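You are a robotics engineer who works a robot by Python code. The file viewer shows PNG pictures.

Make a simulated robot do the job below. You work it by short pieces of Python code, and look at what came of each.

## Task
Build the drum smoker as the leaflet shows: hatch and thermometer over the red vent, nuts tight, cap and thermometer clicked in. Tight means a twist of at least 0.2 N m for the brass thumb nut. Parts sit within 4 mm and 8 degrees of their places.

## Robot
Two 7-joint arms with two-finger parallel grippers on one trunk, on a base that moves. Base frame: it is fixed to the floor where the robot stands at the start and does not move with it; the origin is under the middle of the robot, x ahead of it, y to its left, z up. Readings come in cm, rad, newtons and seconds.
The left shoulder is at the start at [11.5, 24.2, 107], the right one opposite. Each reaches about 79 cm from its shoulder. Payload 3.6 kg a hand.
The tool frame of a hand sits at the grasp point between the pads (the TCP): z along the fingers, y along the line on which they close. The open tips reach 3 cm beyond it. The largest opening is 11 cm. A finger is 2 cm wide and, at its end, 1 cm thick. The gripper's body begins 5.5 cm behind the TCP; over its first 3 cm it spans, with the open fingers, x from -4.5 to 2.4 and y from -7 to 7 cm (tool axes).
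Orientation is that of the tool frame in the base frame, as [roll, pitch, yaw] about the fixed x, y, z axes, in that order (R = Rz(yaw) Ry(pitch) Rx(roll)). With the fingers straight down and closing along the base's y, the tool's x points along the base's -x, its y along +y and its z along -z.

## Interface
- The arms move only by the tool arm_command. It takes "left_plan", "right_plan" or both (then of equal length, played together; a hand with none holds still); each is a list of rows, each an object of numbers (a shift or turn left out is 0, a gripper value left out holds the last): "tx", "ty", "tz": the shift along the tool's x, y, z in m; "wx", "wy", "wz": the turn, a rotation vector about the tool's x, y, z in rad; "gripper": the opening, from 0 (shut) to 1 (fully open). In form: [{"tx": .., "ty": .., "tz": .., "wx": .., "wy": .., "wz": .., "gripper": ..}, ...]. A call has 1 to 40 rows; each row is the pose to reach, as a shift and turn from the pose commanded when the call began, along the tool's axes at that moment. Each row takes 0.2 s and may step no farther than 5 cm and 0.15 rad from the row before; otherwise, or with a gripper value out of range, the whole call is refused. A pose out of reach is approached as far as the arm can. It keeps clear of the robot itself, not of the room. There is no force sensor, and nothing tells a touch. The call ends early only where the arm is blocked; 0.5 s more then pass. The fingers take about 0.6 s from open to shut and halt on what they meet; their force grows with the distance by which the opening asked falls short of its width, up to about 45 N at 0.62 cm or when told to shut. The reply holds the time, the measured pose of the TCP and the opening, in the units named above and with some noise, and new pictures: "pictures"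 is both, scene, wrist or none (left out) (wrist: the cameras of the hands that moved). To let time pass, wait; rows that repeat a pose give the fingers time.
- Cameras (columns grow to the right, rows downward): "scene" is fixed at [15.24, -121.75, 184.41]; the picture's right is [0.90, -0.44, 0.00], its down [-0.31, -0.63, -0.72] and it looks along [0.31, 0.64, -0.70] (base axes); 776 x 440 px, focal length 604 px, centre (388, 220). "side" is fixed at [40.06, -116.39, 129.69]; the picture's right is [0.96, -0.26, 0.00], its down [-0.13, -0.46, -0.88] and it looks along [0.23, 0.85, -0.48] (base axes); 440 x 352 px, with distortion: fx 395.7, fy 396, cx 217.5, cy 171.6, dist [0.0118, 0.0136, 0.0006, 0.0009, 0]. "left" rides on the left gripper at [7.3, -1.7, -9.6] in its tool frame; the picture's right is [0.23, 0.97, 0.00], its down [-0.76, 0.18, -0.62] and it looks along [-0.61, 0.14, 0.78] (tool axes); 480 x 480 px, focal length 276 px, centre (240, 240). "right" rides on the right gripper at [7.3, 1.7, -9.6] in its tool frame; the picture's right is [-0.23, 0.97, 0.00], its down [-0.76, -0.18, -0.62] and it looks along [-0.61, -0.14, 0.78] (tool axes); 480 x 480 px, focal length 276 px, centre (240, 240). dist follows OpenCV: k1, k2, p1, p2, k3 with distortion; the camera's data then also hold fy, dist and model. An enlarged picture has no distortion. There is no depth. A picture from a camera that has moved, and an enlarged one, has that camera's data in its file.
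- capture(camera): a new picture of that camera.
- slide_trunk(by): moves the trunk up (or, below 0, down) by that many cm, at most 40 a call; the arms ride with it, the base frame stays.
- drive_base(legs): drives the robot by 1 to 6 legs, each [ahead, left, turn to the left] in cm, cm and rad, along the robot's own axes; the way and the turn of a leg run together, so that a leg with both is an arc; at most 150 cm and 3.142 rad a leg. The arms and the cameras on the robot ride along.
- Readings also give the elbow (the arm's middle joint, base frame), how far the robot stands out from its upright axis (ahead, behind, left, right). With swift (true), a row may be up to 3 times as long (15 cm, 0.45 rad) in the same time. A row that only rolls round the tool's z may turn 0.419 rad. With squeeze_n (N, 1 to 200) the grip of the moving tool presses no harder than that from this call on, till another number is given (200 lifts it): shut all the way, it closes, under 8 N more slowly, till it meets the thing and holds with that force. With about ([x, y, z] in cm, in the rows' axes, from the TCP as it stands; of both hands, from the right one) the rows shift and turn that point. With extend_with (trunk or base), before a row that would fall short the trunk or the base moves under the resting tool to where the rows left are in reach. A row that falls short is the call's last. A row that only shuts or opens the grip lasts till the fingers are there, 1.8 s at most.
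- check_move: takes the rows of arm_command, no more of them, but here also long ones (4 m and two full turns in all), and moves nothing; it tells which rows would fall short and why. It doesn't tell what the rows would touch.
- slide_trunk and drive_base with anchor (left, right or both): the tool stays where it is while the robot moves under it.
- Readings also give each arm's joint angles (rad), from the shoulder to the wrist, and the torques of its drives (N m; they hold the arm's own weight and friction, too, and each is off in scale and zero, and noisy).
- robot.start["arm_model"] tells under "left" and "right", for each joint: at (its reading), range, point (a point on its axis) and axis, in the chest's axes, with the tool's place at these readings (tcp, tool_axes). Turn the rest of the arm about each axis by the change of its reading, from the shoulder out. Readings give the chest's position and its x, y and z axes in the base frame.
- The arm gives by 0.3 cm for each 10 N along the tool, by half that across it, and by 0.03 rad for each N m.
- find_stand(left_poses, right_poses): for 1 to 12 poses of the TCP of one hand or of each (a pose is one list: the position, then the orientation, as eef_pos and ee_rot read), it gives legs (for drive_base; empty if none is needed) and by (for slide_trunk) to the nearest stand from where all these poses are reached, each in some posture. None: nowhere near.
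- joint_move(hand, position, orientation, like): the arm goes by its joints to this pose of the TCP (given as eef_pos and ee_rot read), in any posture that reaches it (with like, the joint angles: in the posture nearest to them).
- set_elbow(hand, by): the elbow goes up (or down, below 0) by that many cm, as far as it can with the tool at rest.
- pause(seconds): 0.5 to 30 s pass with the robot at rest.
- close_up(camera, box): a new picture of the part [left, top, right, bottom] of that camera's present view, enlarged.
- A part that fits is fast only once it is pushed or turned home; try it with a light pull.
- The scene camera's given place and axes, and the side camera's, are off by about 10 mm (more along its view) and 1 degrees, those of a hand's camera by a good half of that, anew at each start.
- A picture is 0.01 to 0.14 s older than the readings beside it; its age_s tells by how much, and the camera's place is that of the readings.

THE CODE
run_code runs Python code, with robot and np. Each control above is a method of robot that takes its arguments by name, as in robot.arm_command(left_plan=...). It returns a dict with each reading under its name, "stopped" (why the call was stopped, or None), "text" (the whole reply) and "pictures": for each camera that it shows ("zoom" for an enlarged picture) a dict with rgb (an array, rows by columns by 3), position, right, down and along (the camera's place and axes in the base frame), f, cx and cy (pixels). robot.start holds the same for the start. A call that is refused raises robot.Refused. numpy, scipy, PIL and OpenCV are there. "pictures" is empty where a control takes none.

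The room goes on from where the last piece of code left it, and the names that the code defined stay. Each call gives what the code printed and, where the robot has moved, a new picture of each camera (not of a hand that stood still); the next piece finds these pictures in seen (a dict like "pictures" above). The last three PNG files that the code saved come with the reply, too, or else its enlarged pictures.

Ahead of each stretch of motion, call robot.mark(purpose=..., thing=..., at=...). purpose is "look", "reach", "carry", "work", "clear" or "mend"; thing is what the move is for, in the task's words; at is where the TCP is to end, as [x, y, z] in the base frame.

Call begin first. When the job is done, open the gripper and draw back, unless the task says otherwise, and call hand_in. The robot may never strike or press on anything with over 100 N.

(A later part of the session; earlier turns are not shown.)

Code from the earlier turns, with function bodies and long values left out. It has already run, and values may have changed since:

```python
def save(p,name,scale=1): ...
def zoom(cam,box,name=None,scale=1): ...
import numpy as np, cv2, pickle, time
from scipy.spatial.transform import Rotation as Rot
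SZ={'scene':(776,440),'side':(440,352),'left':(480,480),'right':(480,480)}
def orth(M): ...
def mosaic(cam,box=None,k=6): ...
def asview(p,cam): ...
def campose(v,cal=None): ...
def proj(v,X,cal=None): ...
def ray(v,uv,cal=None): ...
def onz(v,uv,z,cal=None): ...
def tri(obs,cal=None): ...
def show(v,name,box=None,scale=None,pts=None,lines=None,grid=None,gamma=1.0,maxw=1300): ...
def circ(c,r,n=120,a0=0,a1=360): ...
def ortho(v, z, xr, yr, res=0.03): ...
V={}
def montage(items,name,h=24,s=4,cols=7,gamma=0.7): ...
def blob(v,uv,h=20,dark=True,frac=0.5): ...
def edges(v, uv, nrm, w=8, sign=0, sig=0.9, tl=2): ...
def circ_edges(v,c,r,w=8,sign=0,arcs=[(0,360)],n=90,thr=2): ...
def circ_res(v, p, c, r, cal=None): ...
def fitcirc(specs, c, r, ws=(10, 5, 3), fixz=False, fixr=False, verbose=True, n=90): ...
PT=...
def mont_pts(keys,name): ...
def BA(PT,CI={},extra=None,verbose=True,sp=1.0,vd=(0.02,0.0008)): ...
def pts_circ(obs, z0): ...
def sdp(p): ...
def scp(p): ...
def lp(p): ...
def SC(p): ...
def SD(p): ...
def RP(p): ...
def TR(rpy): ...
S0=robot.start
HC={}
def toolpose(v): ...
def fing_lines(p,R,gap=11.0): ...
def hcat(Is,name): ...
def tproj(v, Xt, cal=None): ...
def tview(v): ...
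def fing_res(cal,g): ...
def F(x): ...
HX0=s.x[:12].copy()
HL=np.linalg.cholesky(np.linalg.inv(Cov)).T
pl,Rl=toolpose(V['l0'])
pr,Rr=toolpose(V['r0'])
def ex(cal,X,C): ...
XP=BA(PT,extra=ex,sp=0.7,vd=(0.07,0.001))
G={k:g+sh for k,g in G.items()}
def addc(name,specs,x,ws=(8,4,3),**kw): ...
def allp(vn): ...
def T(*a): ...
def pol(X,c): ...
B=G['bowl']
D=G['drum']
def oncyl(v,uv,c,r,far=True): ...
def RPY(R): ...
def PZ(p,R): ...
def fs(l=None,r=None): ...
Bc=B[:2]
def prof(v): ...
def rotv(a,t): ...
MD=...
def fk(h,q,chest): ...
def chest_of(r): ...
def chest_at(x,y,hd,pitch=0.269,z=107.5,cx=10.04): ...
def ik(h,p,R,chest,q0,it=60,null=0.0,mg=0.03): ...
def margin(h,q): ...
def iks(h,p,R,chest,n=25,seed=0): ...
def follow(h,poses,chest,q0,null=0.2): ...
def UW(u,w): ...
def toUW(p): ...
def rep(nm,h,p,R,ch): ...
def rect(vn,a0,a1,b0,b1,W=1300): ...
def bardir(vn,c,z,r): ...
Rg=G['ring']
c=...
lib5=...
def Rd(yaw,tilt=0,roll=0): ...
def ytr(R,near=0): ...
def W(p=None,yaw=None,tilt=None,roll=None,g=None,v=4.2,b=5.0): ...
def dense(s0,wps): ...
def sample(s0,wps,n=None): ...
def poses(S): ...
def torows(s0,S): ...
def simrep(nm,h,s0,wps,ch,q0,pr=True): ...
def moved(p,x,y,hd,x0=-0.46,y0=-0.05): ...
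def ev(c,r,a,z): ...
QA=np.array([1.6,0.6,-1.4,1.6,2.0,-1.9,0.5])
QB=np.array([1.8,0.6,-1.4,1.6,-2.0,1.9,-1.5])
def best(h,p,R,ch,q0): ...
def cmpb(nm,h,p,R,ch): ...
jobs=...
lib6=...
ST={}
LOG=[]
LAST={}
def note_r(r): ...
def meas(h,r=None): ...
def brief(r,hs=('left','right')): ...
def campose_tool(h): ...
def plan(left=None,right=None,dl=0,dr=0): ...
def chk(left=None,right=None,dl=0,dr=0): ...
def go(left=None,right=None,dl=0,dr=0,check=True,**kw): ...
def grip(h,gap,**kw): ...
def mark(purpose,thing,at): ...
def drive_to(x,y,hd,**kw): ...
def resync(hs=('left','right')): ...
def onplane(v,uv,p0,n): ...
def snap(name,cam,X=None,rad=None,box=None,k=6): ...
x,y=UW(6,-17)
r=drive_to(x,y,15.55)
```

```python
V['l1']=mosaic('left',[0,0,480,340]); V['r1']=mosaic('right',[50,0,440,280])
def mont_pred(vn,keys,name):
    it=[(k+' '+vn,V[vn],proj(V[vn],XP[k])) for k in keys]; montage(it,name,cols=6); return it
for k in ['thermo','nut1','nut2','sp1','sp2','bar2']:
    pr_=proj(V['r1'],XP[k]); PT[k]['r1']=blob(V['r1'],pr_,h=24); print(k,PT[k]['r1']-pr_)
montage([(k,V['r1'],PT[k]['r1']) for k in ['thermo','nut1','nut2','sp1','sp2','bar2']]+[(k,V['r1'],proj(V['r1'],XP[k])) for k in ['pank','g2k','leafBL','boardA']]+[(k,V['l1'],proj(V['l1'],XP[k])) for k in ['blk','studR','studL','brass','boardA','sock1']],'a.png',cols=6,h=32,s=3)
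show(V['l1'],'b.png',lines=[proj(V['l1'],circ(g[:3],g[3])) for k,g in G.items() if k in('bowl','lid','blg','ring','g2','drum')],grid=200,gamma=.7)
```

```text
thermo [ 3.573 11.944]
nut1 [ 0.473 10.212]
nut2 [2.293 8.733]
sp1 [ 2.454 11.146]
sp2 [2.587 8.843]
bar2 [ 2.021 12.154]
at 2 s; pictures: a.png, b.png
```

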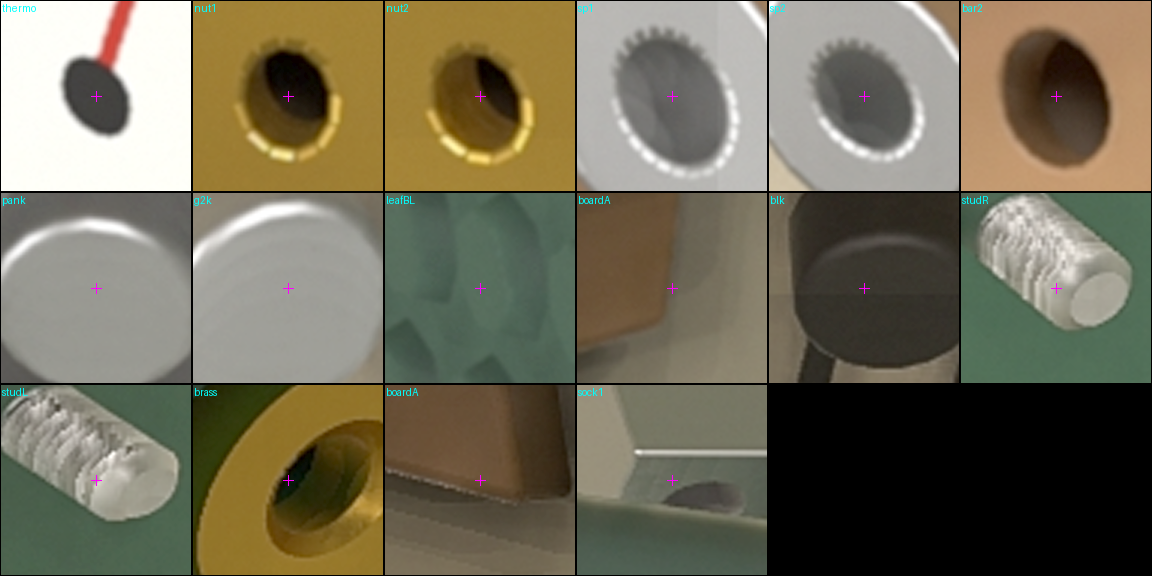

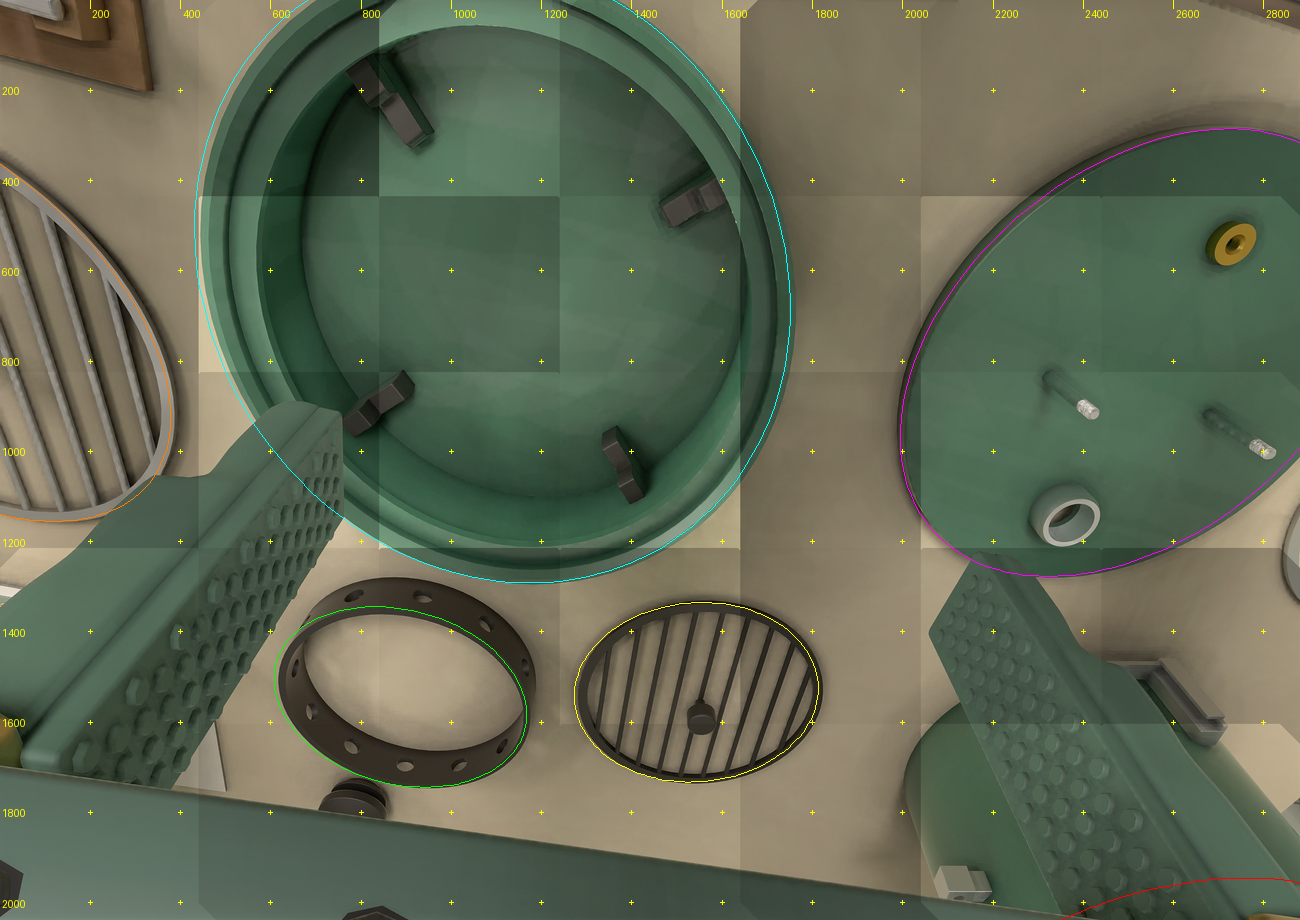

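```python
for k,o in {'nut1':(-.3,2.7),'nut2':(.3,3),'sp1':(.7,2),'sp2':(.3,1.3),'bar2':(0,.7)}.items(): PT[k]['r1']=PT[k]['r1']+o
for k,o in {'pank':(0,5.7),'boardA':(-3,12.7)}.items(): PT[k]['r1']=proj(V['r1'],XP[k])+o
for k,o in {'blk':(6.7,5),'studR':(13.7,3.3),'studL':(14.7,3.3),'brass':(14,3.3),'boardA':(13.3,7.3),'sock1':(10.3,6.7)}.items(): PT[k]['l1']=proj(V['l1'],XP[k])+o
ex0=ex
def ex(cal,X,C):
    r=[(X['nut1'][2]-X['nut2'][2])/.02,(X['sp1'][2]-X['sp2'][2])/.02,(X['bar1'][2]-X['bar2'][2])/.02,(X['studL'][2]-X['studR'][2])/.02,(X['sock1'][2]-X['sock2'][2])/.02,(X['boardA'][2]-X['boardB'][2])/.05,(X['blk'][2]-X['g2k'][2])/.05,(X['g1k'][2]-X['g2k'][2])/.05]
    r+=list(0.6*HL@(np.r_[cal['left'],cal['right']]-HX0))
    r+=list((proj(V['sd0'],pr+Rr@[0,-6.2,3],cal)-[286,397])/5)+list((proj(V['sc0'],pr+Rr@[0,-6.3,3],cal)-[1038,1428])/5)
    r+=list((proj(V['sd0'],pr+Rr@[-1,5.57,3],cal)-[332,266])/5)+list((proj(V['sd0'],pl+Rl@[-1,-6.2,3],cal)-[346,130])/4)
    ex.last=np.array(r)
    return np.array(r)
XP=BA(PT,extra=ex,sp=0.7,vd=(0.07,0.0015)); print(ex.last)
```

```text
scene [ 1.434 -0.048 -0.486] [0.35  0.709 0.517] sd [0.225 0.225 0.323] [0.105 0.098 0.103]
side [-0.356  0.209 -0.133] [ 0.099 -0.348 -0.74 ] sd [0.157 0.117 0.235] [0.082 0.084 0.109]
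left [-0.34  -0.085  1.113] [-0.608  0.312 -0.01 ] sd [0.035 0.056 0.082] [0.143 0.125 0.087]
right [ 0.213 -0.384  0.438] [-0.078  0.166  0.757] sd [0.036 0.059 0.084] [0.149 0.123 0.087]
l0 [-0.064  0.048 -0.004] [ 1.314 -0.447  0.47 ]
l1 [ 0.052 -0.046 -0.06 ] [-1.829  0.274 -0.69 ]
r0 [ 0.049 -0.003  0.031] [-0.22  -0.525 -0.516]
r1 [-0.078  0.006  0.018] [-0.319  0.798  0.43 ]
thermo [ 53.668 -70.288  78.772] {'sc0': 0.1, 'sd0': 0.2, 'r0': 0.2, 'r1': 0.2}
nut1 [ 55.476 -55.955  76.223] {'sc0': 0.4, 'sd0': 0.7, 'r0': 0.3, 'r1': 0.8}
nut2 [ 55.852 -61.564  76.219] {'sc0': 0.2, 'sd0': 0.2, 'r0': 0.4, 'r1': 0.4}
sp1 [ 52.226 -66.198  77.718] {'sc0': 0.1, 'sd0': 0.0, 'r0': 0.0, 'r1': 0.0}
sp2 [ 58.702 -69.646  77.718] {'sc0': 0.2, 'sd0': 0.2, 'r0': 0.1, 'r1': 0.1}
bar1 [ 48.146 -52.682  75.917] {'sc0': 0.2, 'sd0': 0.2, 'r0': 0.0}
bar2 [ 51.04  -62.253  75.918] {'sc0': 0.1, 'sd0': 0.1, 'r0': 0.2, 'r1': 0.2}
pank [ 78.524 -55.665  79.67 ] {'sc0': 0.4, 'sd0': 0.5, 'r0': 0.2, 'r1': 0.4}
g2k [ 67.988 -35.561  76.834] {'sc0': 0.6, 'sd0': 1.1, 'r0': 0.8}
blk [71.327 13.461 76.87 ] {'sc0': 0.1, 'sd0': 0.8, 'l0': 0.6, 'l1': 0.8}
sock1 [66.991 29.832 88.918] {'sc0': 0.4, 'sd0': 0.6, 'l1': 0.1}
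sock2 [73.137 33.139 88.922] {'sc0': 0.4, 'sd0': 0.8}
studR [40.453 16.879 81.051] {'sc0': 0.3, 'sd0': 0.2, 'l0': 0.3, 'l1': 0.5}
studL [37.572 26.441 81.048] {'sd0': 0.4, 'l0': 0.3, 'l1': 0.2}
brass [31.533 19.412 76.357] {'sd0': 0.0, 'l0': 0.2, 'l1': 0.2}
g1k [33.552 46.42  76.839] {'sc0': 0.2, 'sd0': 0.3}
vent [ 38.967 -12.284  78.75 ] {'sc0': 0.3, 'sd0': 0.4, 'l0': 0.1}
leafBL [ 81.469 -21.729  74.54 ] {'sc0': 0.2, 'sd0': 0.2, 'l0': 0.0}
boardA [ 50.969 -27.972  74.68 ] {'sc0': 0.5, 'r0': 0.6, 'l0': 0.1, 'r1': 0.1, 'l1': 0.2}
boardB [ 39.527 -31.234  74.687] {'sc0': 0.4, 'sd0': 0.3, 'r0': 0.1}
[ 0.183 -0.018 -0.048 -0.137 -0.182 -0.142  0.708  0.1   -0.011 -0.135  0.155  0.028 -0.403  0.05   0.006 -0.418 -0.372  0.6   -0.952 -0.169 -0.262  0.047 -0.238 -0.254 -0.651  0.681  0.275 -0.024]
at 2 s; pictures: none, as the robot has not moved
```

```python
addc('bowl',[('sd0',[(-10,110)],0),('l0',[(-30,60),(215,280)],1),('sc0',[(-20,60)],0),('l1',[(-20,130),(250,300)],1)],G['bowl'],ws=(6,3))
addc('lid',[('sd0',[(20,170)],1),('l0',[(30,150),(-70,0)],1),('l1',[(-60,-10),(20,60)],1)],G['lid'],ws=(5,3))
addc('blg',[('sd0',[(0,100)],1),('l0',[(-60,80)],1),('sc0',[(-20,150)],1),('l1',[(-40,100)],1)],G['blg'],ws=(5,3))
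addc('ring',[('sd0',[(0,150)],1),('sc0',[(-20,150)],1),('l1',[(-80,-20),(10,60)],1)],G['ring'],ws=(5,3))
addc('g2',[('sd0',[(0,160)],1),('sc0',[(-20,140)],1),('r0',[(-50,20)],1),('r1',[(-90,30)],1)],G['g2'],ws=(5,3))
addc('pan',[('sd0',[(0,160)],0),('sc0',[(-20,140)],0),('r0',[(-100,50)],0),('r1',[(-100,60)],0)],G['pan'],ws=(5,3))
addc('drum',[('sd0',[(-10,160)],1),('sc0',[(-10,150)],1)],G['drum'],ws=(4,3))
B=G['bowl'];D=G['drum'];Rg=G['ring'];Bc=B[:2]
print('vent',pol(XP['vent'],B))
for uv in [(918,322),(1473,478),(1352,963),(893,850)]: print(pol(onz(V['l1'],np.array(uv,float),78.0),B))
K=XP['blk']
wl=[W([K[0],K[1],92],yaw=12,g=5),W([K[0],K[1],83.5],g=4.2,v=3)]
chk(left=wl+[W([K[0],K[1],77.9],v=2),W([K[0],K[1],93]),W([*Bc,93],yaw=5),W([*Bc,81.8])])
```

```text
bowl circle [50.393 -9.503 83.441 12.309] [(29, 0.41), (30, 0.22), (20, 0.44), (50, 0.09)]
lid circle [39.015 21.67  75.475 12.18 ] [(36, 0.23), (46, 0.32), (22, 0.33)]
blg circle [71.326 13.498 74.439  9.396] [(25, 0.18), (35, 0.84), (43, 0.61), (35, 0.21)]
ring circle [79.383 -6.366 77.535  8.792] [(31, 0.16), (43, 0.06), (28, 0.08)]
g2 circle [ 67.963 -35.651  74.388  10.875] [(39, 0.4), (28, 0.12), (17, 0.31), (26, 1.2)]
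pan circle [ 78.545 -55.669  77.457   8.38 ] [(39, 0.11), (40, 0.3), (37, 0.16), (40, 0.21)]
drum circle [63.937 42.805 92.917 11.491] [(42, 0.32), (40, 0.04)]
vent [  11.759 -166.322   78.75 ]
[   7.798 -120.499   78.   ]
[  7.937 149.647  78.   ]
[ 7.443 61.478 78.   ]
[  7.452 -33.025  78.   ]
31 rows: every row is in reach
at 2 s; pictures: scene, side
```

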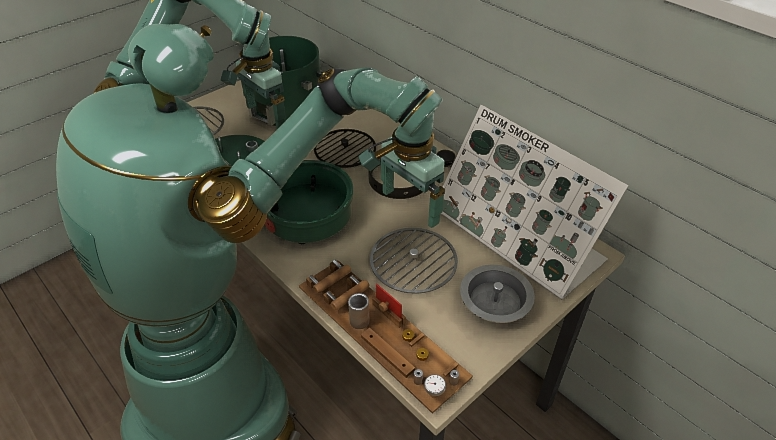

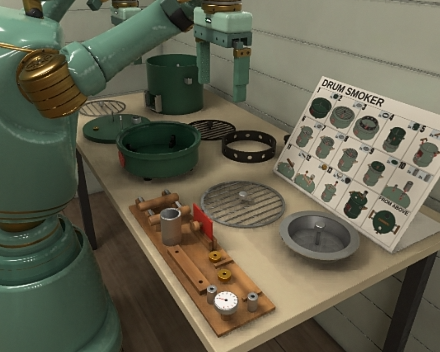

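```python
mark('reach','charcoal grate',[K[0],K[1],77.9])
r=go(left=[W([K[0]-1,K[1]-1,90],yaw=15,tilt=0,roll=0,g=4.5,b=8),W([K[0],K[1],81.5],g=4.2,v=3)])
print(campose_tool('left'))
v=snap('l2','left',[K,K-[0,0,2.5]],4)
p_,R_=toolpose(v)
show(v,'a.png',lines=[proj(v,circ(K,1.1)),proj(v,circ(K-[0,0,1.2],1.1))]+[proj(v,l) for l in fing_lines(p_,R_,4.2)],gamma=.6,grid=100)
```

```text
16 rows
t 6.7 stopped None base [10.85, -14.76, 0.278] chest [19.83, -12.15, 107.56] [0.2563, 0.071, 0.964] trunk [-18.8, 57.5]
  left meas [71.26 13.26 81.47 14.99 -0.17 -0.09  4.17] cmd [71.33 13.46 81.5  15.    0.    0.    4.2 ] 
     q [1.789, 0.202, -1.723, 0.93, 2.145, -1.693, 1.232] tq [18.49, 0.9, 5.65, -1.13, 0.15, -0.03, -0.03] elb [44.4, 23.03, 104.9]
  !! left joints allow a turn about the tool's z of [4.363, -2.094]
[71.306 13.163 81.555 15.027 -0.033 -0.016]
at 7 s; pictures: scene, left, side, a.png
```

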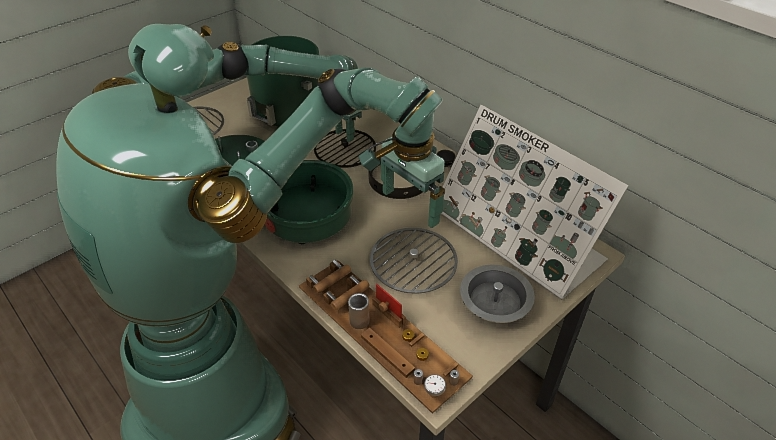

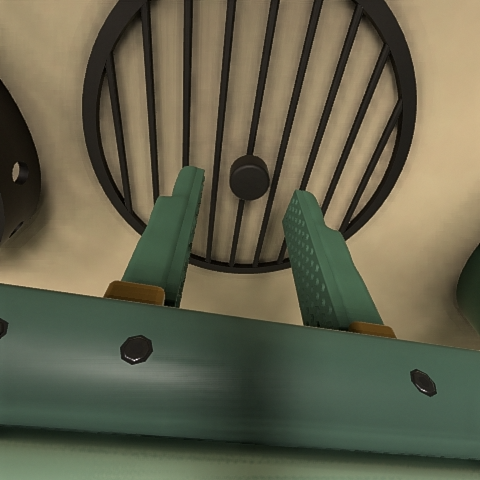

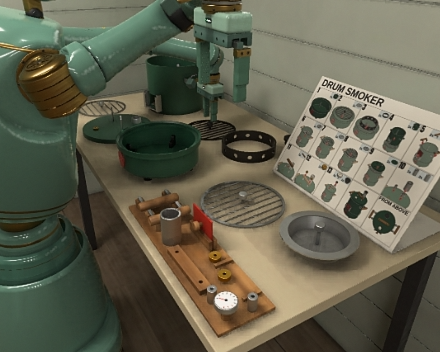

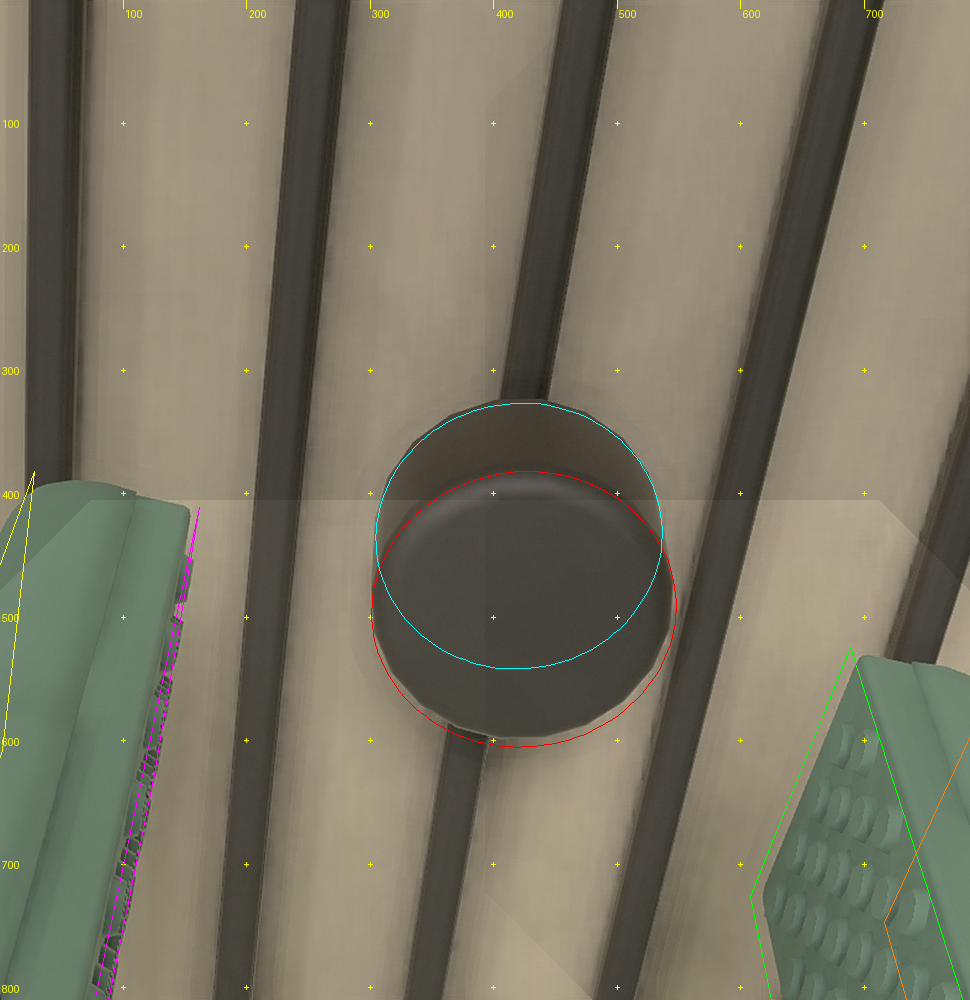

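```python
lib7=r'''
def fused(h):
    return (campose_tool(h)+meas(h)[:6])/2
def fuse(h,gp=0.85,gr=0.4):
    m=fused(h); d=m-ST[h][:6]; ST[h][:3]+=gp*d[:3]; ST[h][3:6]+=gr*d[3:6]; print(h,'fused',np.round(m,2),'diff',np.round(d,2)); return m
def setpose(v,m):
    c,Rc=HC[v['cam']]; R=Rd(*m[3:6]); v['P']=m[:3]+R@c; v['R']=Rc@R.T; v['tool']=np.array(m[:6])
def hsnap(name,h,X=None,rad=None,box=None,k=6):
    v=snap(name,h,X,rad,box,k); setpose(v,fused(h)); return v
'''
open('lib7.py','w').write(lib7); exec(lib7)
fuse('left')
r=go(left=[W([K[0]-.03,K[1],77.9],yaw=15,tilt=0,roll=0,v=2)])
r=grip('left',0); mg_=fuse('left')
mark('carry','charcoal grate',[*Bc,81.9])
r=go(left=[W([K[0],K[1],90.5],v=3.5,b=4),W([*Bc,90.5],yaw=8.1,b=3),W([*Bc,85.0],v=2.5)])
m=fuse('left')
v=hsnap('l3','left',box=[0,0,480,330],k=3)
c=m[:3]+[0,0,74.42-mg_[2]]
show(v,'a.png',lines=[proj(v,circ(c,9.38)),proj(v,circ(B[:3],B[3]))]+[proj(v,circ([*Bc,79.4],9.75))],gamma=.6,grid=100)
```

```text
left fused [71.28 13.21 81.51 15.01 -0.1  -0.05] diff [-0.04 -0.25  0.01  0.01 -0.1  -0.05]
<string>:32: RuntimeWarning: divide by zero encountered in divide
Traceback (most recent call last):
  File "code32", line 14, in <module>
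    r=go(left=[W([K[0]-.03,K[1],77.9],yaw=15,tilt=0,roll=0,v=2)])
OverflowError: cannot convert float infinity to integer
at 7 s; pictures: none, as the robot has not moved
```

```python
lib5=lib5.replace("vs=np.array(vs);","vs=np.array(vs,float);"); open('lib5.py','w').write(lib5); exec(lib5)
mark('reach','charcoal grate',[K[0],K[1],77.9])
r=go(left=[W([K[0]-.03,K[1],77.9],yaw=15,tilt=0,roll=0,v=2)])
r=grip('left',0); mg_=fuse('left')
mark('carry','charcoal grate',[*Bc,81.9])
r=go(left=[W([K[0],K[1],90.5],v=3.5,b=4),W([*Bc,90.5],yaw=8.1,b=3),W([*Bc,85.0],v=2.5)])
m=fuse('left')
v=hsnap('l3','left',box=[0,0,480,330],k=3)
c=m[:3]+[0,0,74.42-mg_[2]]
show(v,'a.png',lines=[proj(v,circ(c,9.38)),proj(v,circ(B[:3],B[3]))]+[proj(v,circ([*Bc,79.4],9.75))],gamma=.6,grid=100)
```

```text
4 rows
t 7.8 stopped None base [10.85, -14.76, 0.278] chest [19.84, -12.15, 107.56] [0.2564, 0.071, 0.964] trunk [-18.8, 57.5]
  left meas [71.27 13.6  77.98 14.99 -0.23 -0.09  4.17] cmd [71.3  13.46 77.9  15.    0.    0.    4.2 ] 
     q [1.721, 0.185, -1.723, 0.878, 2.082, -1.63, 1.178] tq [18.93, 0.27, 5.77, -0.6, 0.16, 0.04, 0.04] elb [44.32, 22.8, 102.98]
  !! left joints allow a turn about the tool's z of [4.189, -1.92]
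t 8.4 stopped None base [10.85, -14.76, 0.278] chest [19.84, -12.14, 107.56] [0.2563, 0.0712, 0.964] trunk [-18.8, 57.5]
  left meas [71.25 13.57 77.94 14.99 -0.23 -0.09  2.1 ] cmd [71.3  13.46 77.9  15.    0.    0.    0.  ] 
     q [1.721, 0.182, -1.723, 0.874, 2.082, -1.632, 1.178] tq [18.56, -0.64, 6.01, -0.41, 0.37, 0.03, -0.02] elb [44.34, 22.44, 102.87]
  !! left joints allow a turn about the tool's z of [4.189, -1.92]
left fused [71.27 13.53 77.97 14.98 -0.15 -0.02] diff [-0.03  0.07  0.07 -0.02 -0.15 -0.02]
16 rows
t 11.9 stopped None base [10.85, -14.76, 0.278] chest [19.87, -12.21, 107.53] [0.2549, 0.0705, 0.9644] trunk [-18.8, 57.5]
  left meas [50.36 -9.45 84.92  8.   -0.17  0.03  2.1 ] cmd [50.39 -9.5  85.    8.1  -0.06 -0.01  0.  ] 
     q [1.991, 0.033, -1.808, 1.843, 2.117, -1.557, 2.105] tq [14.08, 1.62, 8.7, -0.99, 0.23, 0.03, 0.0] elb [45.9, 18.2, 110.99]
  !! left joints allow a turn about the tool's z of [5.76, -1.745]
left fused [50.42 -9.49 84.93  8.   -0.1   0.01] diff [ 0.03  0.01 -0.07 -0.1  -0.04  0.01]
at 12 s; pictures: scene, left, side, a.png
```

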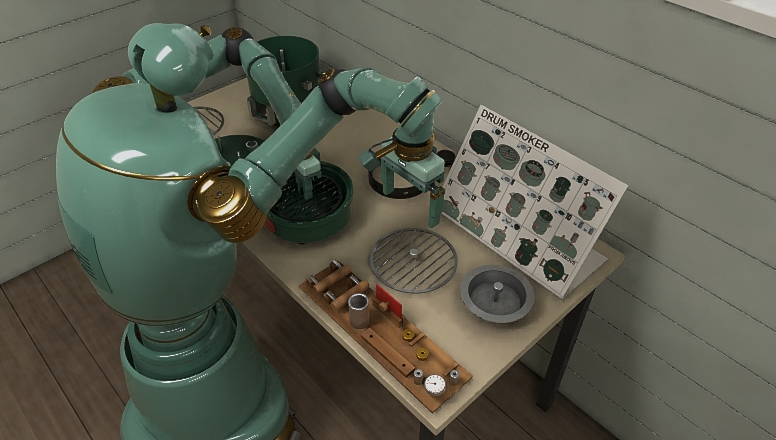

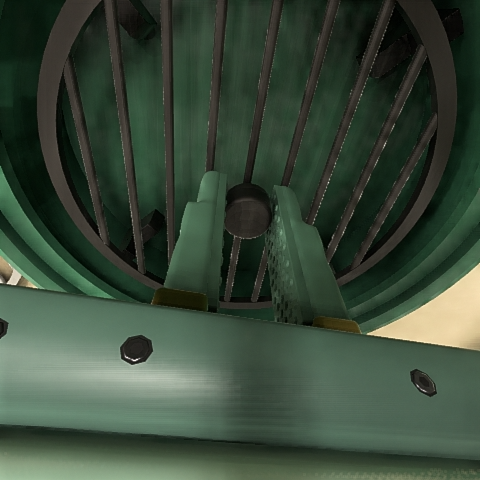

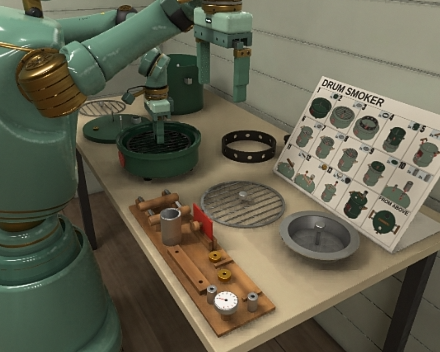

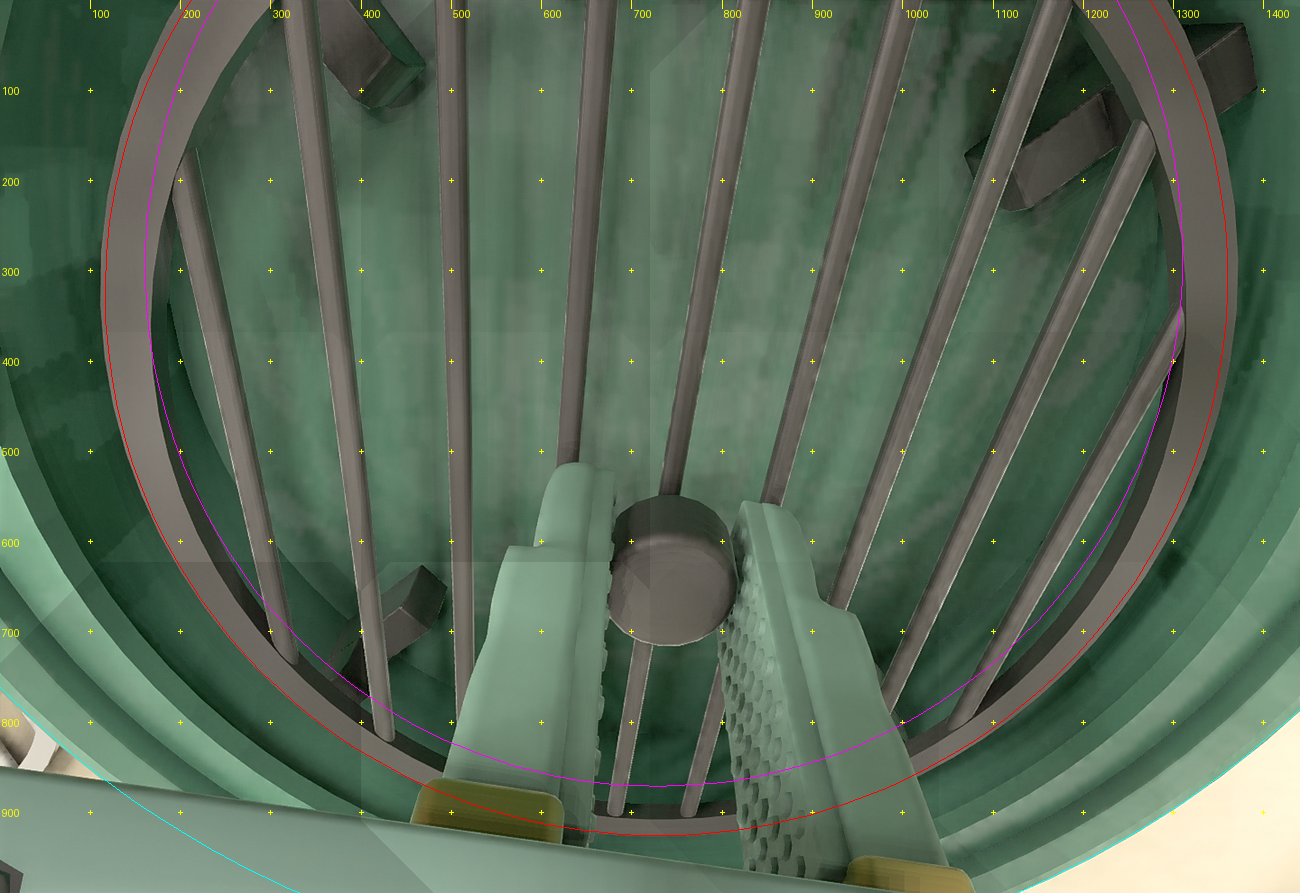

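```python
r=go(left=[W([Bc[0],Bc[1]-.03,81.88],yaw=8.1,tilt=0,roll=0,v=1.3)])
print(fused('left'))
mark('clear','charcoal grate',[*Bc,92])
r=grip('left',4.0)
gd=ev(D,11.25,208.3,97.5)
mark('reach','drum',[gd[0],gd[1],90])
r=go(left=[W([*Bc,95],v=3.5,b=6),W([gd[0]-1,gd[1]-8,102],yaw=-52,b=6),W(gd,yaw=-61.7,g=3.5,v=3)])
m=fuse('left')
v=snap('sc1','scene',[[*Bc,80]],13); w=snap('sd1','side',[[*Bc,80]],13)
L=lambda v:[proj(v,circ([*Bc,78.42],9.4)),proj(v,circ(B[:3],B[3])),proj(v,circ([*Bc,80.84],1.1))]
show(v,'a.png',lines=L(v),gamma=.6); show(w,'b.png',lines=L(w),gamma=.6)
```

```text
4 rows
t 13.0 stopped None base [10.85, -14.76, 0.278] chest [19.86, -12.2, 107.54] [0.2547, 0.0706, 0.9645] trunk [-18.8, 57.5]
  left meas [50.4  -9.45 82.02  7.88 -0.17  0.03  2.1 ] cmd [50.39 -9.53 81.88  8.1   0.    0.    0.  ] 
     q [1.929, 0.021, -1.85, 1.824, 2.037, -1.522, 2.1] tq [13.64, 1.53, 8.24, -0.53, 0.17, 0.05, 0.0] elb [45.83, 18.2, 109.31]
  !! left joints allow a turn about the tool's z of [5.585, -1.571]
[50.349 -9.491 81.956  7.91  -0.111 -0.008]
t 13.6 stopped None base [10.85, -14.76, 0.278] chest [19.85, -12.21, 107.54] [0.2546, 0.0705, 0.9645] trunk [-18.8, 57.5]
  left meas [50.36 -9.41 81.97  7.88 -0.17 -0.09  3.98] cmd [50.39 -9.53 81.88  8.1   0.    0.    4.  ] 
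     q [1.927, 0.023, -1.85, 1.826, 2.035, -1.52, 2.098] tq [12.64, 1.23, 7.31, -0.39, 0.26, -0.04, 0.06] elb [45.69, 18.14, 109.11]
  !! left joints allow a turn about the tool's z of [5.585, -1.571]
20 rows
t 18.0 stopped None base [10.85, -14.76, 0.278] chest [19.88, -12.18, 107.51] [0.2551, 0.0708, 0.9643] trunk [-18.8, 57.5]
  left meas [ 54.05  37.41  97.55 -61.46   0.23  -0.03   3.54] cmd [ 54.03  37.47  97.5  -61.7    0.     0.     3.5 ] 
     q [1.827, 1.025, -1.251, 1.527, 2.464, -2.4, 0.065] tq [13.37, 0.09, 7.25, -0.02, 0.18, -0.09, 0.06] elb [26.34, 41.05, 108.0]
  !! left joints allow a turn about the tool's z of [3.316, -3.491]
left fused [ 54.06  37.42  97.54 -61.47   0.29   0.02] diff [ 0.02 -0.05  0.04  0.23  0.29  0.02]
at 18 s; pictures: scene, left, side, a.png, b.png
```

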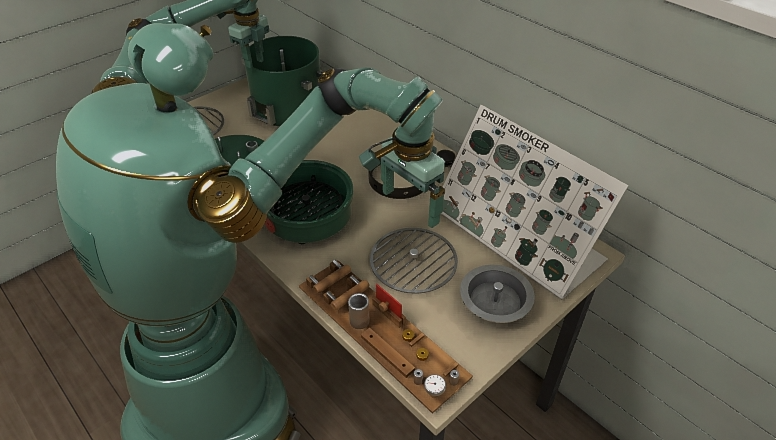

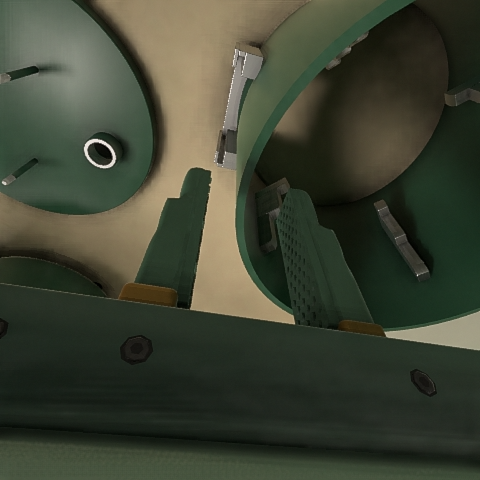

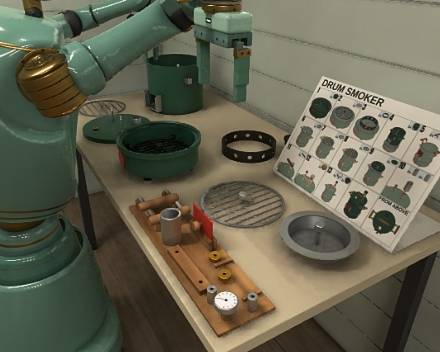

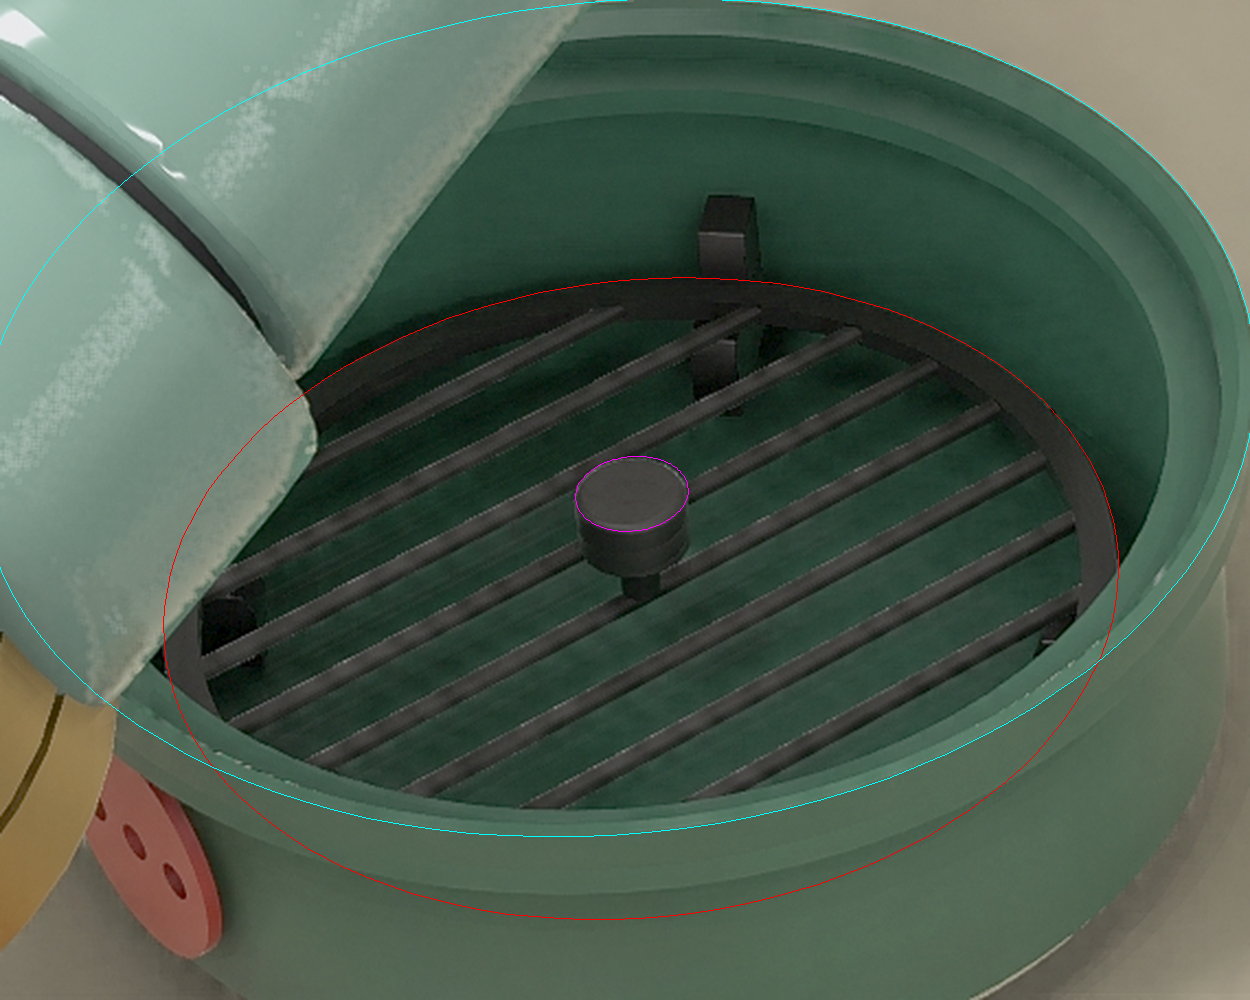

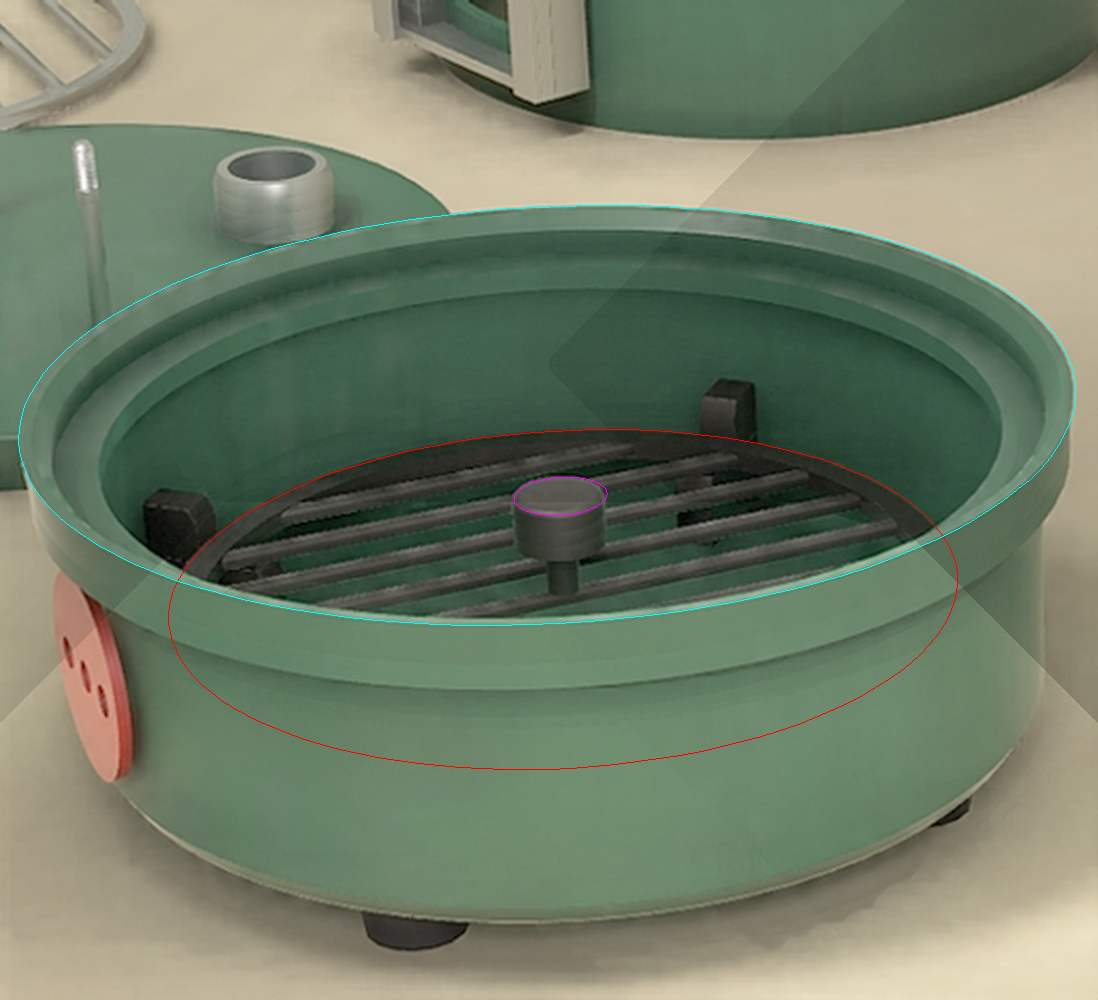

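```python
v=hsnap('l4','left',box=[0,0,480,340])
show(v,'a.png',lines=[proj(v,circ(D[:3],D[3])),proj(v,circ(D[:3],11.0)),proj(v,circ([D[0],D[1],74.05],11.0))],gamma=.6,grid=200)
ch=chest_of(LAST); q0=np.array(LAST['right_joint angles'])
gr=ev(Rg,8.57,208.4,78.4)
for zt in (88,95,102):
  for Q0 in (QB,QA):
    q1,e,P=best('right',[gr[0],gr[1],zt],Rd(-61.6),ch,Q0); print(zt,q1,e)
    for t in np.linspace(0,1,7):
        p,R,P,A=fk('right',q0+(q1-q0)*t,ch); print('    tcp',np.round(p),'z',np.round(R[:,2],1),'elb',np.round(P[3]),'wr',np.round(P[5]))
```

```text
88 [ 1.944  0.407 -1.741  1.373 -1.996  1.765 -1.391] 1.039644291939728e-08
    tcp [ 57. -51. 112.] z [-0. -0. -1.] elb [ 55. -25. 119.] wr [ 57. -51. 131.]
    tcp [ 45. -52. 124.] z [-0.4 -0.3 -0.9] elb [ 56. -27. 119.] wr [ 52. -46. 141.]
    tcp [ 36. -41. 134.] z [-0.7 -0.3 -0.6] elb [ 57. -28. 118.] wr [ 50. -35. 146.]
    tcp [ 35. -22. 136.] z [-0.9  0.  -0.5] elb [ 57. -30. 117.] wr [ 52. -23. 144.]
    tcp [ 44.  -5. 125.] z [-0.7  0.4 -0.6] elb [ 58. -32. 115.] wr [ 57. -12. 136.]
    tcp [ 58.  -0. 107.] z [-0.4  0.4 -0.8] elb [ 59. -34. 112.] wr [ 65.  -7. 123.]
    tcp [ 72. -10.  88.] z [ 0.  0. -1.] elb [ 59. -36. 110.] wr [ 72. -10. 107.]
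88 [ 1.847  0.415 -1.586  1.373  2.19  -1.896  2.912] 8.225295698022667e-08
    tcp [ 57. -51. 112.] z [-0. -0. -1.] elb [ 55. -25. 119.] wr [ 57. -51. 131.]
    tcp [ 50. -61. 127.] z [-0.2 -0.7 -0.6] elb [ 56. -27. 119.] wr [ 53. -46. 140.]
    tcp [ 45. -53. 150.] z [-0.3 -0.9  0.3] elb [ 57. -29. 117.] wr [ 52. -36. 145.]
    tcp [ 48. -26. 162.] z [-0.3 -0.1  1. ] elb [ 58. -30. 116.] wr [ 54. -25. 144.]
    tcp [ 59.   2. 146.] z [0.  0.8 0.5] elb [ 59. -32. 113.] wr [ 59. -14. 136.]
    tcp [ 70.   7. 114.] z [ 0.2  0.8 -0.5] elb [ 59. -34. 110.] wr [ 66.  -9. 123.]
    tcp [ 72. -10.  88.] z [ 0.  0. -1.] elb [ 59. -37. 107.] wr [ 72. -10. 107.]
95 [ 2.08   0.397 -1.733  1.344 -1.944  1.891 -1.474] 3.149890666239215e-08
    tcp [ 57. -51. 112.] z [-0. -0. -1.] elb [ 55. -25. 119.] wr [ 57. -51. 131.]
    tcp [ 45. -53. 124.] z [-0.3 -0.3 -0.9] elb [ 56. -27. 120.] wr [ 52. -46. 141.]
    tcp [ 36. -42. 134.] z [-0.7 -0.3 -0.6] elb [ 56. -28. 120.] wr [ 48. -36. 147.]
    tcp [ 33. -24. 136.] z [-0.9 -0.  -0.5] elb [ 57. -30. 119.] wr [ 50. -23. 146.]
    tcp [ 41.  -7. 128.] z [-0.7  0.3 -0.6] elb [ 57. -32. 118.] wr [ 55. -13. 139.]
    tcp [ 56.  -1. 112.] z [-0.4  0.4 -0.9] elb [ 58. -34. 116.] wr [ 63.  -8. 128.]
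    tcp [ 72. -10.  95.] z [ 0.  0. -1.] elb [ 59. -36. 114.] wr [ 72. -10. 114.]
95 [ 1.99   0.404 -1.587  1.344  2.369 -2.017  2.961] 1.4828526663670944e-07
    tcp [ 57. -51. 112.] z [-0. -0. -1.] elb [ 55. -25. 119.] wr [ 57. -51. 131.]
    tcp [ 50. -61. 128.] z [-0.1 -0.8 -0.6] elb [ 56. -27. 119.] wr [ 52. -46. 140.]
    tcp [ 44. -54. 152.] z [-0.3 -0.9  0.3] elb [ 56. -29. 119.] wr [ 50. -37. 146.]
    tcp [ 45. -26. 164.] z [-0.3 -0.   0.9] elb [ 57. -30. 118.] wr [ 51. -25. 146.]
    tcp [ 56.   2. 149.] z [-0.   0.9  0.5] elb [ 58. -32. 116.] wr [ 57. -15. 139.]
    tcp [ 67.   7. 118.] z [ 0.1  0.8 -0.5] elb [ 59. -34. 114.] wr [ 64.  -9. 128.]
    tcp [ 72. -10.  95.] z [ 0.  0. -1.] elb [ 59. -36. 112.] wr [ 72. -10. 114.]
102 [ 2.218  0.36  -1.744  1.254 -1.897  2.024 -1.594] 7.595819342890777e-08
    tcp [ 57. -51. 112.] z [-0. -0. -1.] elb [ 55. -25. 119.] wr [ 57. -51. 131.]
    tcp [ 46. -53. 125.] z [-0.3 -0.3 -0.9] elb [ 55. -27. 120.] wr [ 51. -46. 142.]
    tcp [ 35. -43. 135.] z [-0.6 -0.4 -0.7] elb [ 55. -28. 121.] wr [ 47. -35. 148.]
    tcp [ 32. -25. 137.] z [-0.8 -0.1 -0.6] elb [ 56. -30. 121.] wr [ 48. -23. 148.]
    tcp [ 40.  -8. 130.] z [-0.7  0.2 -0.6] elb [ 56. -31. 120.] wr [ 53. -13. 142.]
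    tcp [ 55.  -2. 116.] z [-0.4  0.3 -0.9] elb [ 57. -33. 119.] wr [ 62.  -8. 133.]
    tcp [ 72. -10. 102.] z [ 0.  0. -1.] elb [ 58. -35. 118.] wr [ 72. -10. 121.]
102 [ 2.125  0.368 -1.584  1.254  2.553 -2.161  3.002] 3.011784111000038e-07
    tcp [ 57. -51. 112.] z [-0. -0. -1.] elb [ 55. -25. 119.] wr [ 57. -51. 131.]
    tcp [ 50. -61. 129.] z [-0.1 -0.8 -0.6] elb [ 56. -27. 120.] wr [ 52. -46. 141.]
    tcp [ 44. -54. 154.] z [-0.3 -0.9  0.4] elb [ 56. -28. 120.] wr [ 49. -37. 147.]
    tcp [ 44. -25. 165.] z [-0.3  0.   0.9] elb [ 56. -30. 120.] wr [ 50. -25. 147.]
    tcp [ 53.   2. 150.] z [-0.1  0.9  0.4] elb [ 57. -31. 119.] wr [ 55. -15. 142.]
    tcp [ 65.   6. 122.] z [ 0.1  0.8 -0.6] elb [ 58. -33. 117.] wr [ 63.  -9. 133.]
    tcp [ 72. -10. 102.] z [ 0.  0. -1.] elb [ 58. -35. 116.] wr [ 72. -10. 121.]
at 18 s; pictures: a.png
```

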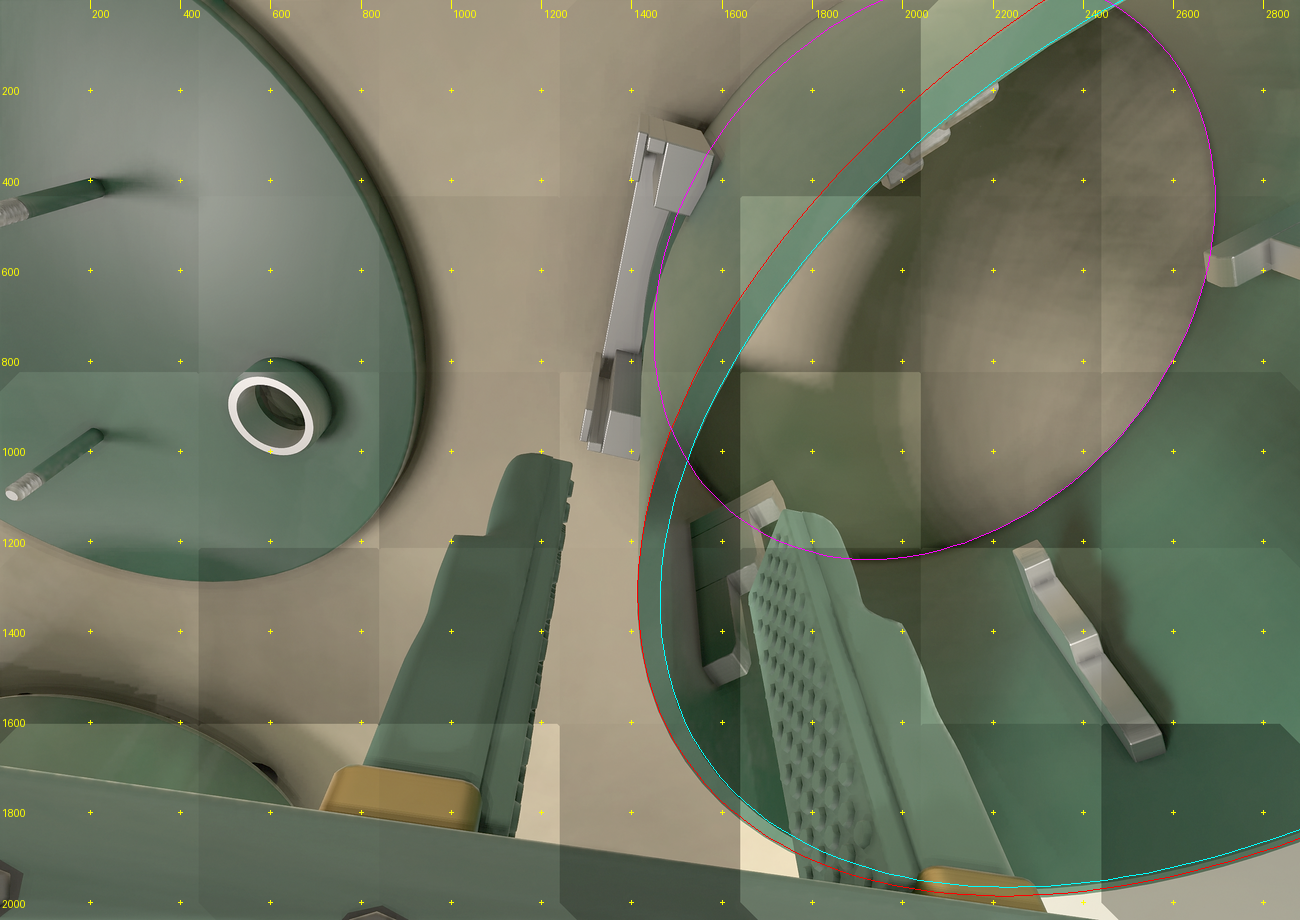

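```python
I1=show(V['l4'],None,box=[2220,1170,2620,1720],scale=1.7,grid=50,gamma=.7)
I2=show(V['l4'],None,box=[1250,230,1630,1050],scale=1.2,grid=50,gamma=.7)
hcat([I1,I2],'a.png')
q1,e,P=best('right',[gr[0],gr[1],88],Rd(-61.6),ch,QB)
mark('reach','charcoal ring',gr)
try:
    r=robot.joint_move(hand='right',position=[float(gr[0]),float(gr[1]),88.0],orientation=RPY(Rd(-61.6)),like=[float(a) for a in q1])
    note_r(r); ST['right'][:6]=[gr[0],gr[1],88,-61.6,0,0]; brief(r); fuse('right')
except robot.Refused as e_: print('refused',e_)
```

```text
t 24.7 stopped None base [10.85, -14.76, 0.278] chest [19.86, -12.17, 107.5] [0.255, 0.0709, 0.9643] trunk [-18.8, 57.5]
  left meas [ 54.02  37.41  97.54 -61.46   0.23  -0.03   3.54] cmd [ 54.05  37.43  97.54 -61.61   0.12   0.01   3.5 ] 
     q [1.827, 1.025, -1.251, 1.529, 2.464, -2.4, 0.066] tq [13.3, 0.75, 7.25, -0.25, 0.2, -0.11, -0.01] elb [26.44, 40.98, 108.24]
  right meas [ 71.83 -10.42  87.9  -61.63   0.06  -0.26  11.01] cmd [ 71.84 -10.44  88.   -61.6    0.     0.    11.  ] 
     q [1.95, 0.407, -1.751, 1.379, -1.988, 1.761, -1.384] tq [17.86, 0.39, 6.03, 0.07, -0.11, 0.03, -0.07] elb [59.35, -36.41, 109.89]
right fused [ 71.87 -10.53  87.89 -61.64   0.16  -0.24] diff [ 0.03 -0.08 -0.11 -0.04  0.16 -0.24]
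at 25 s; pictures: scene, right, side, a.png
```

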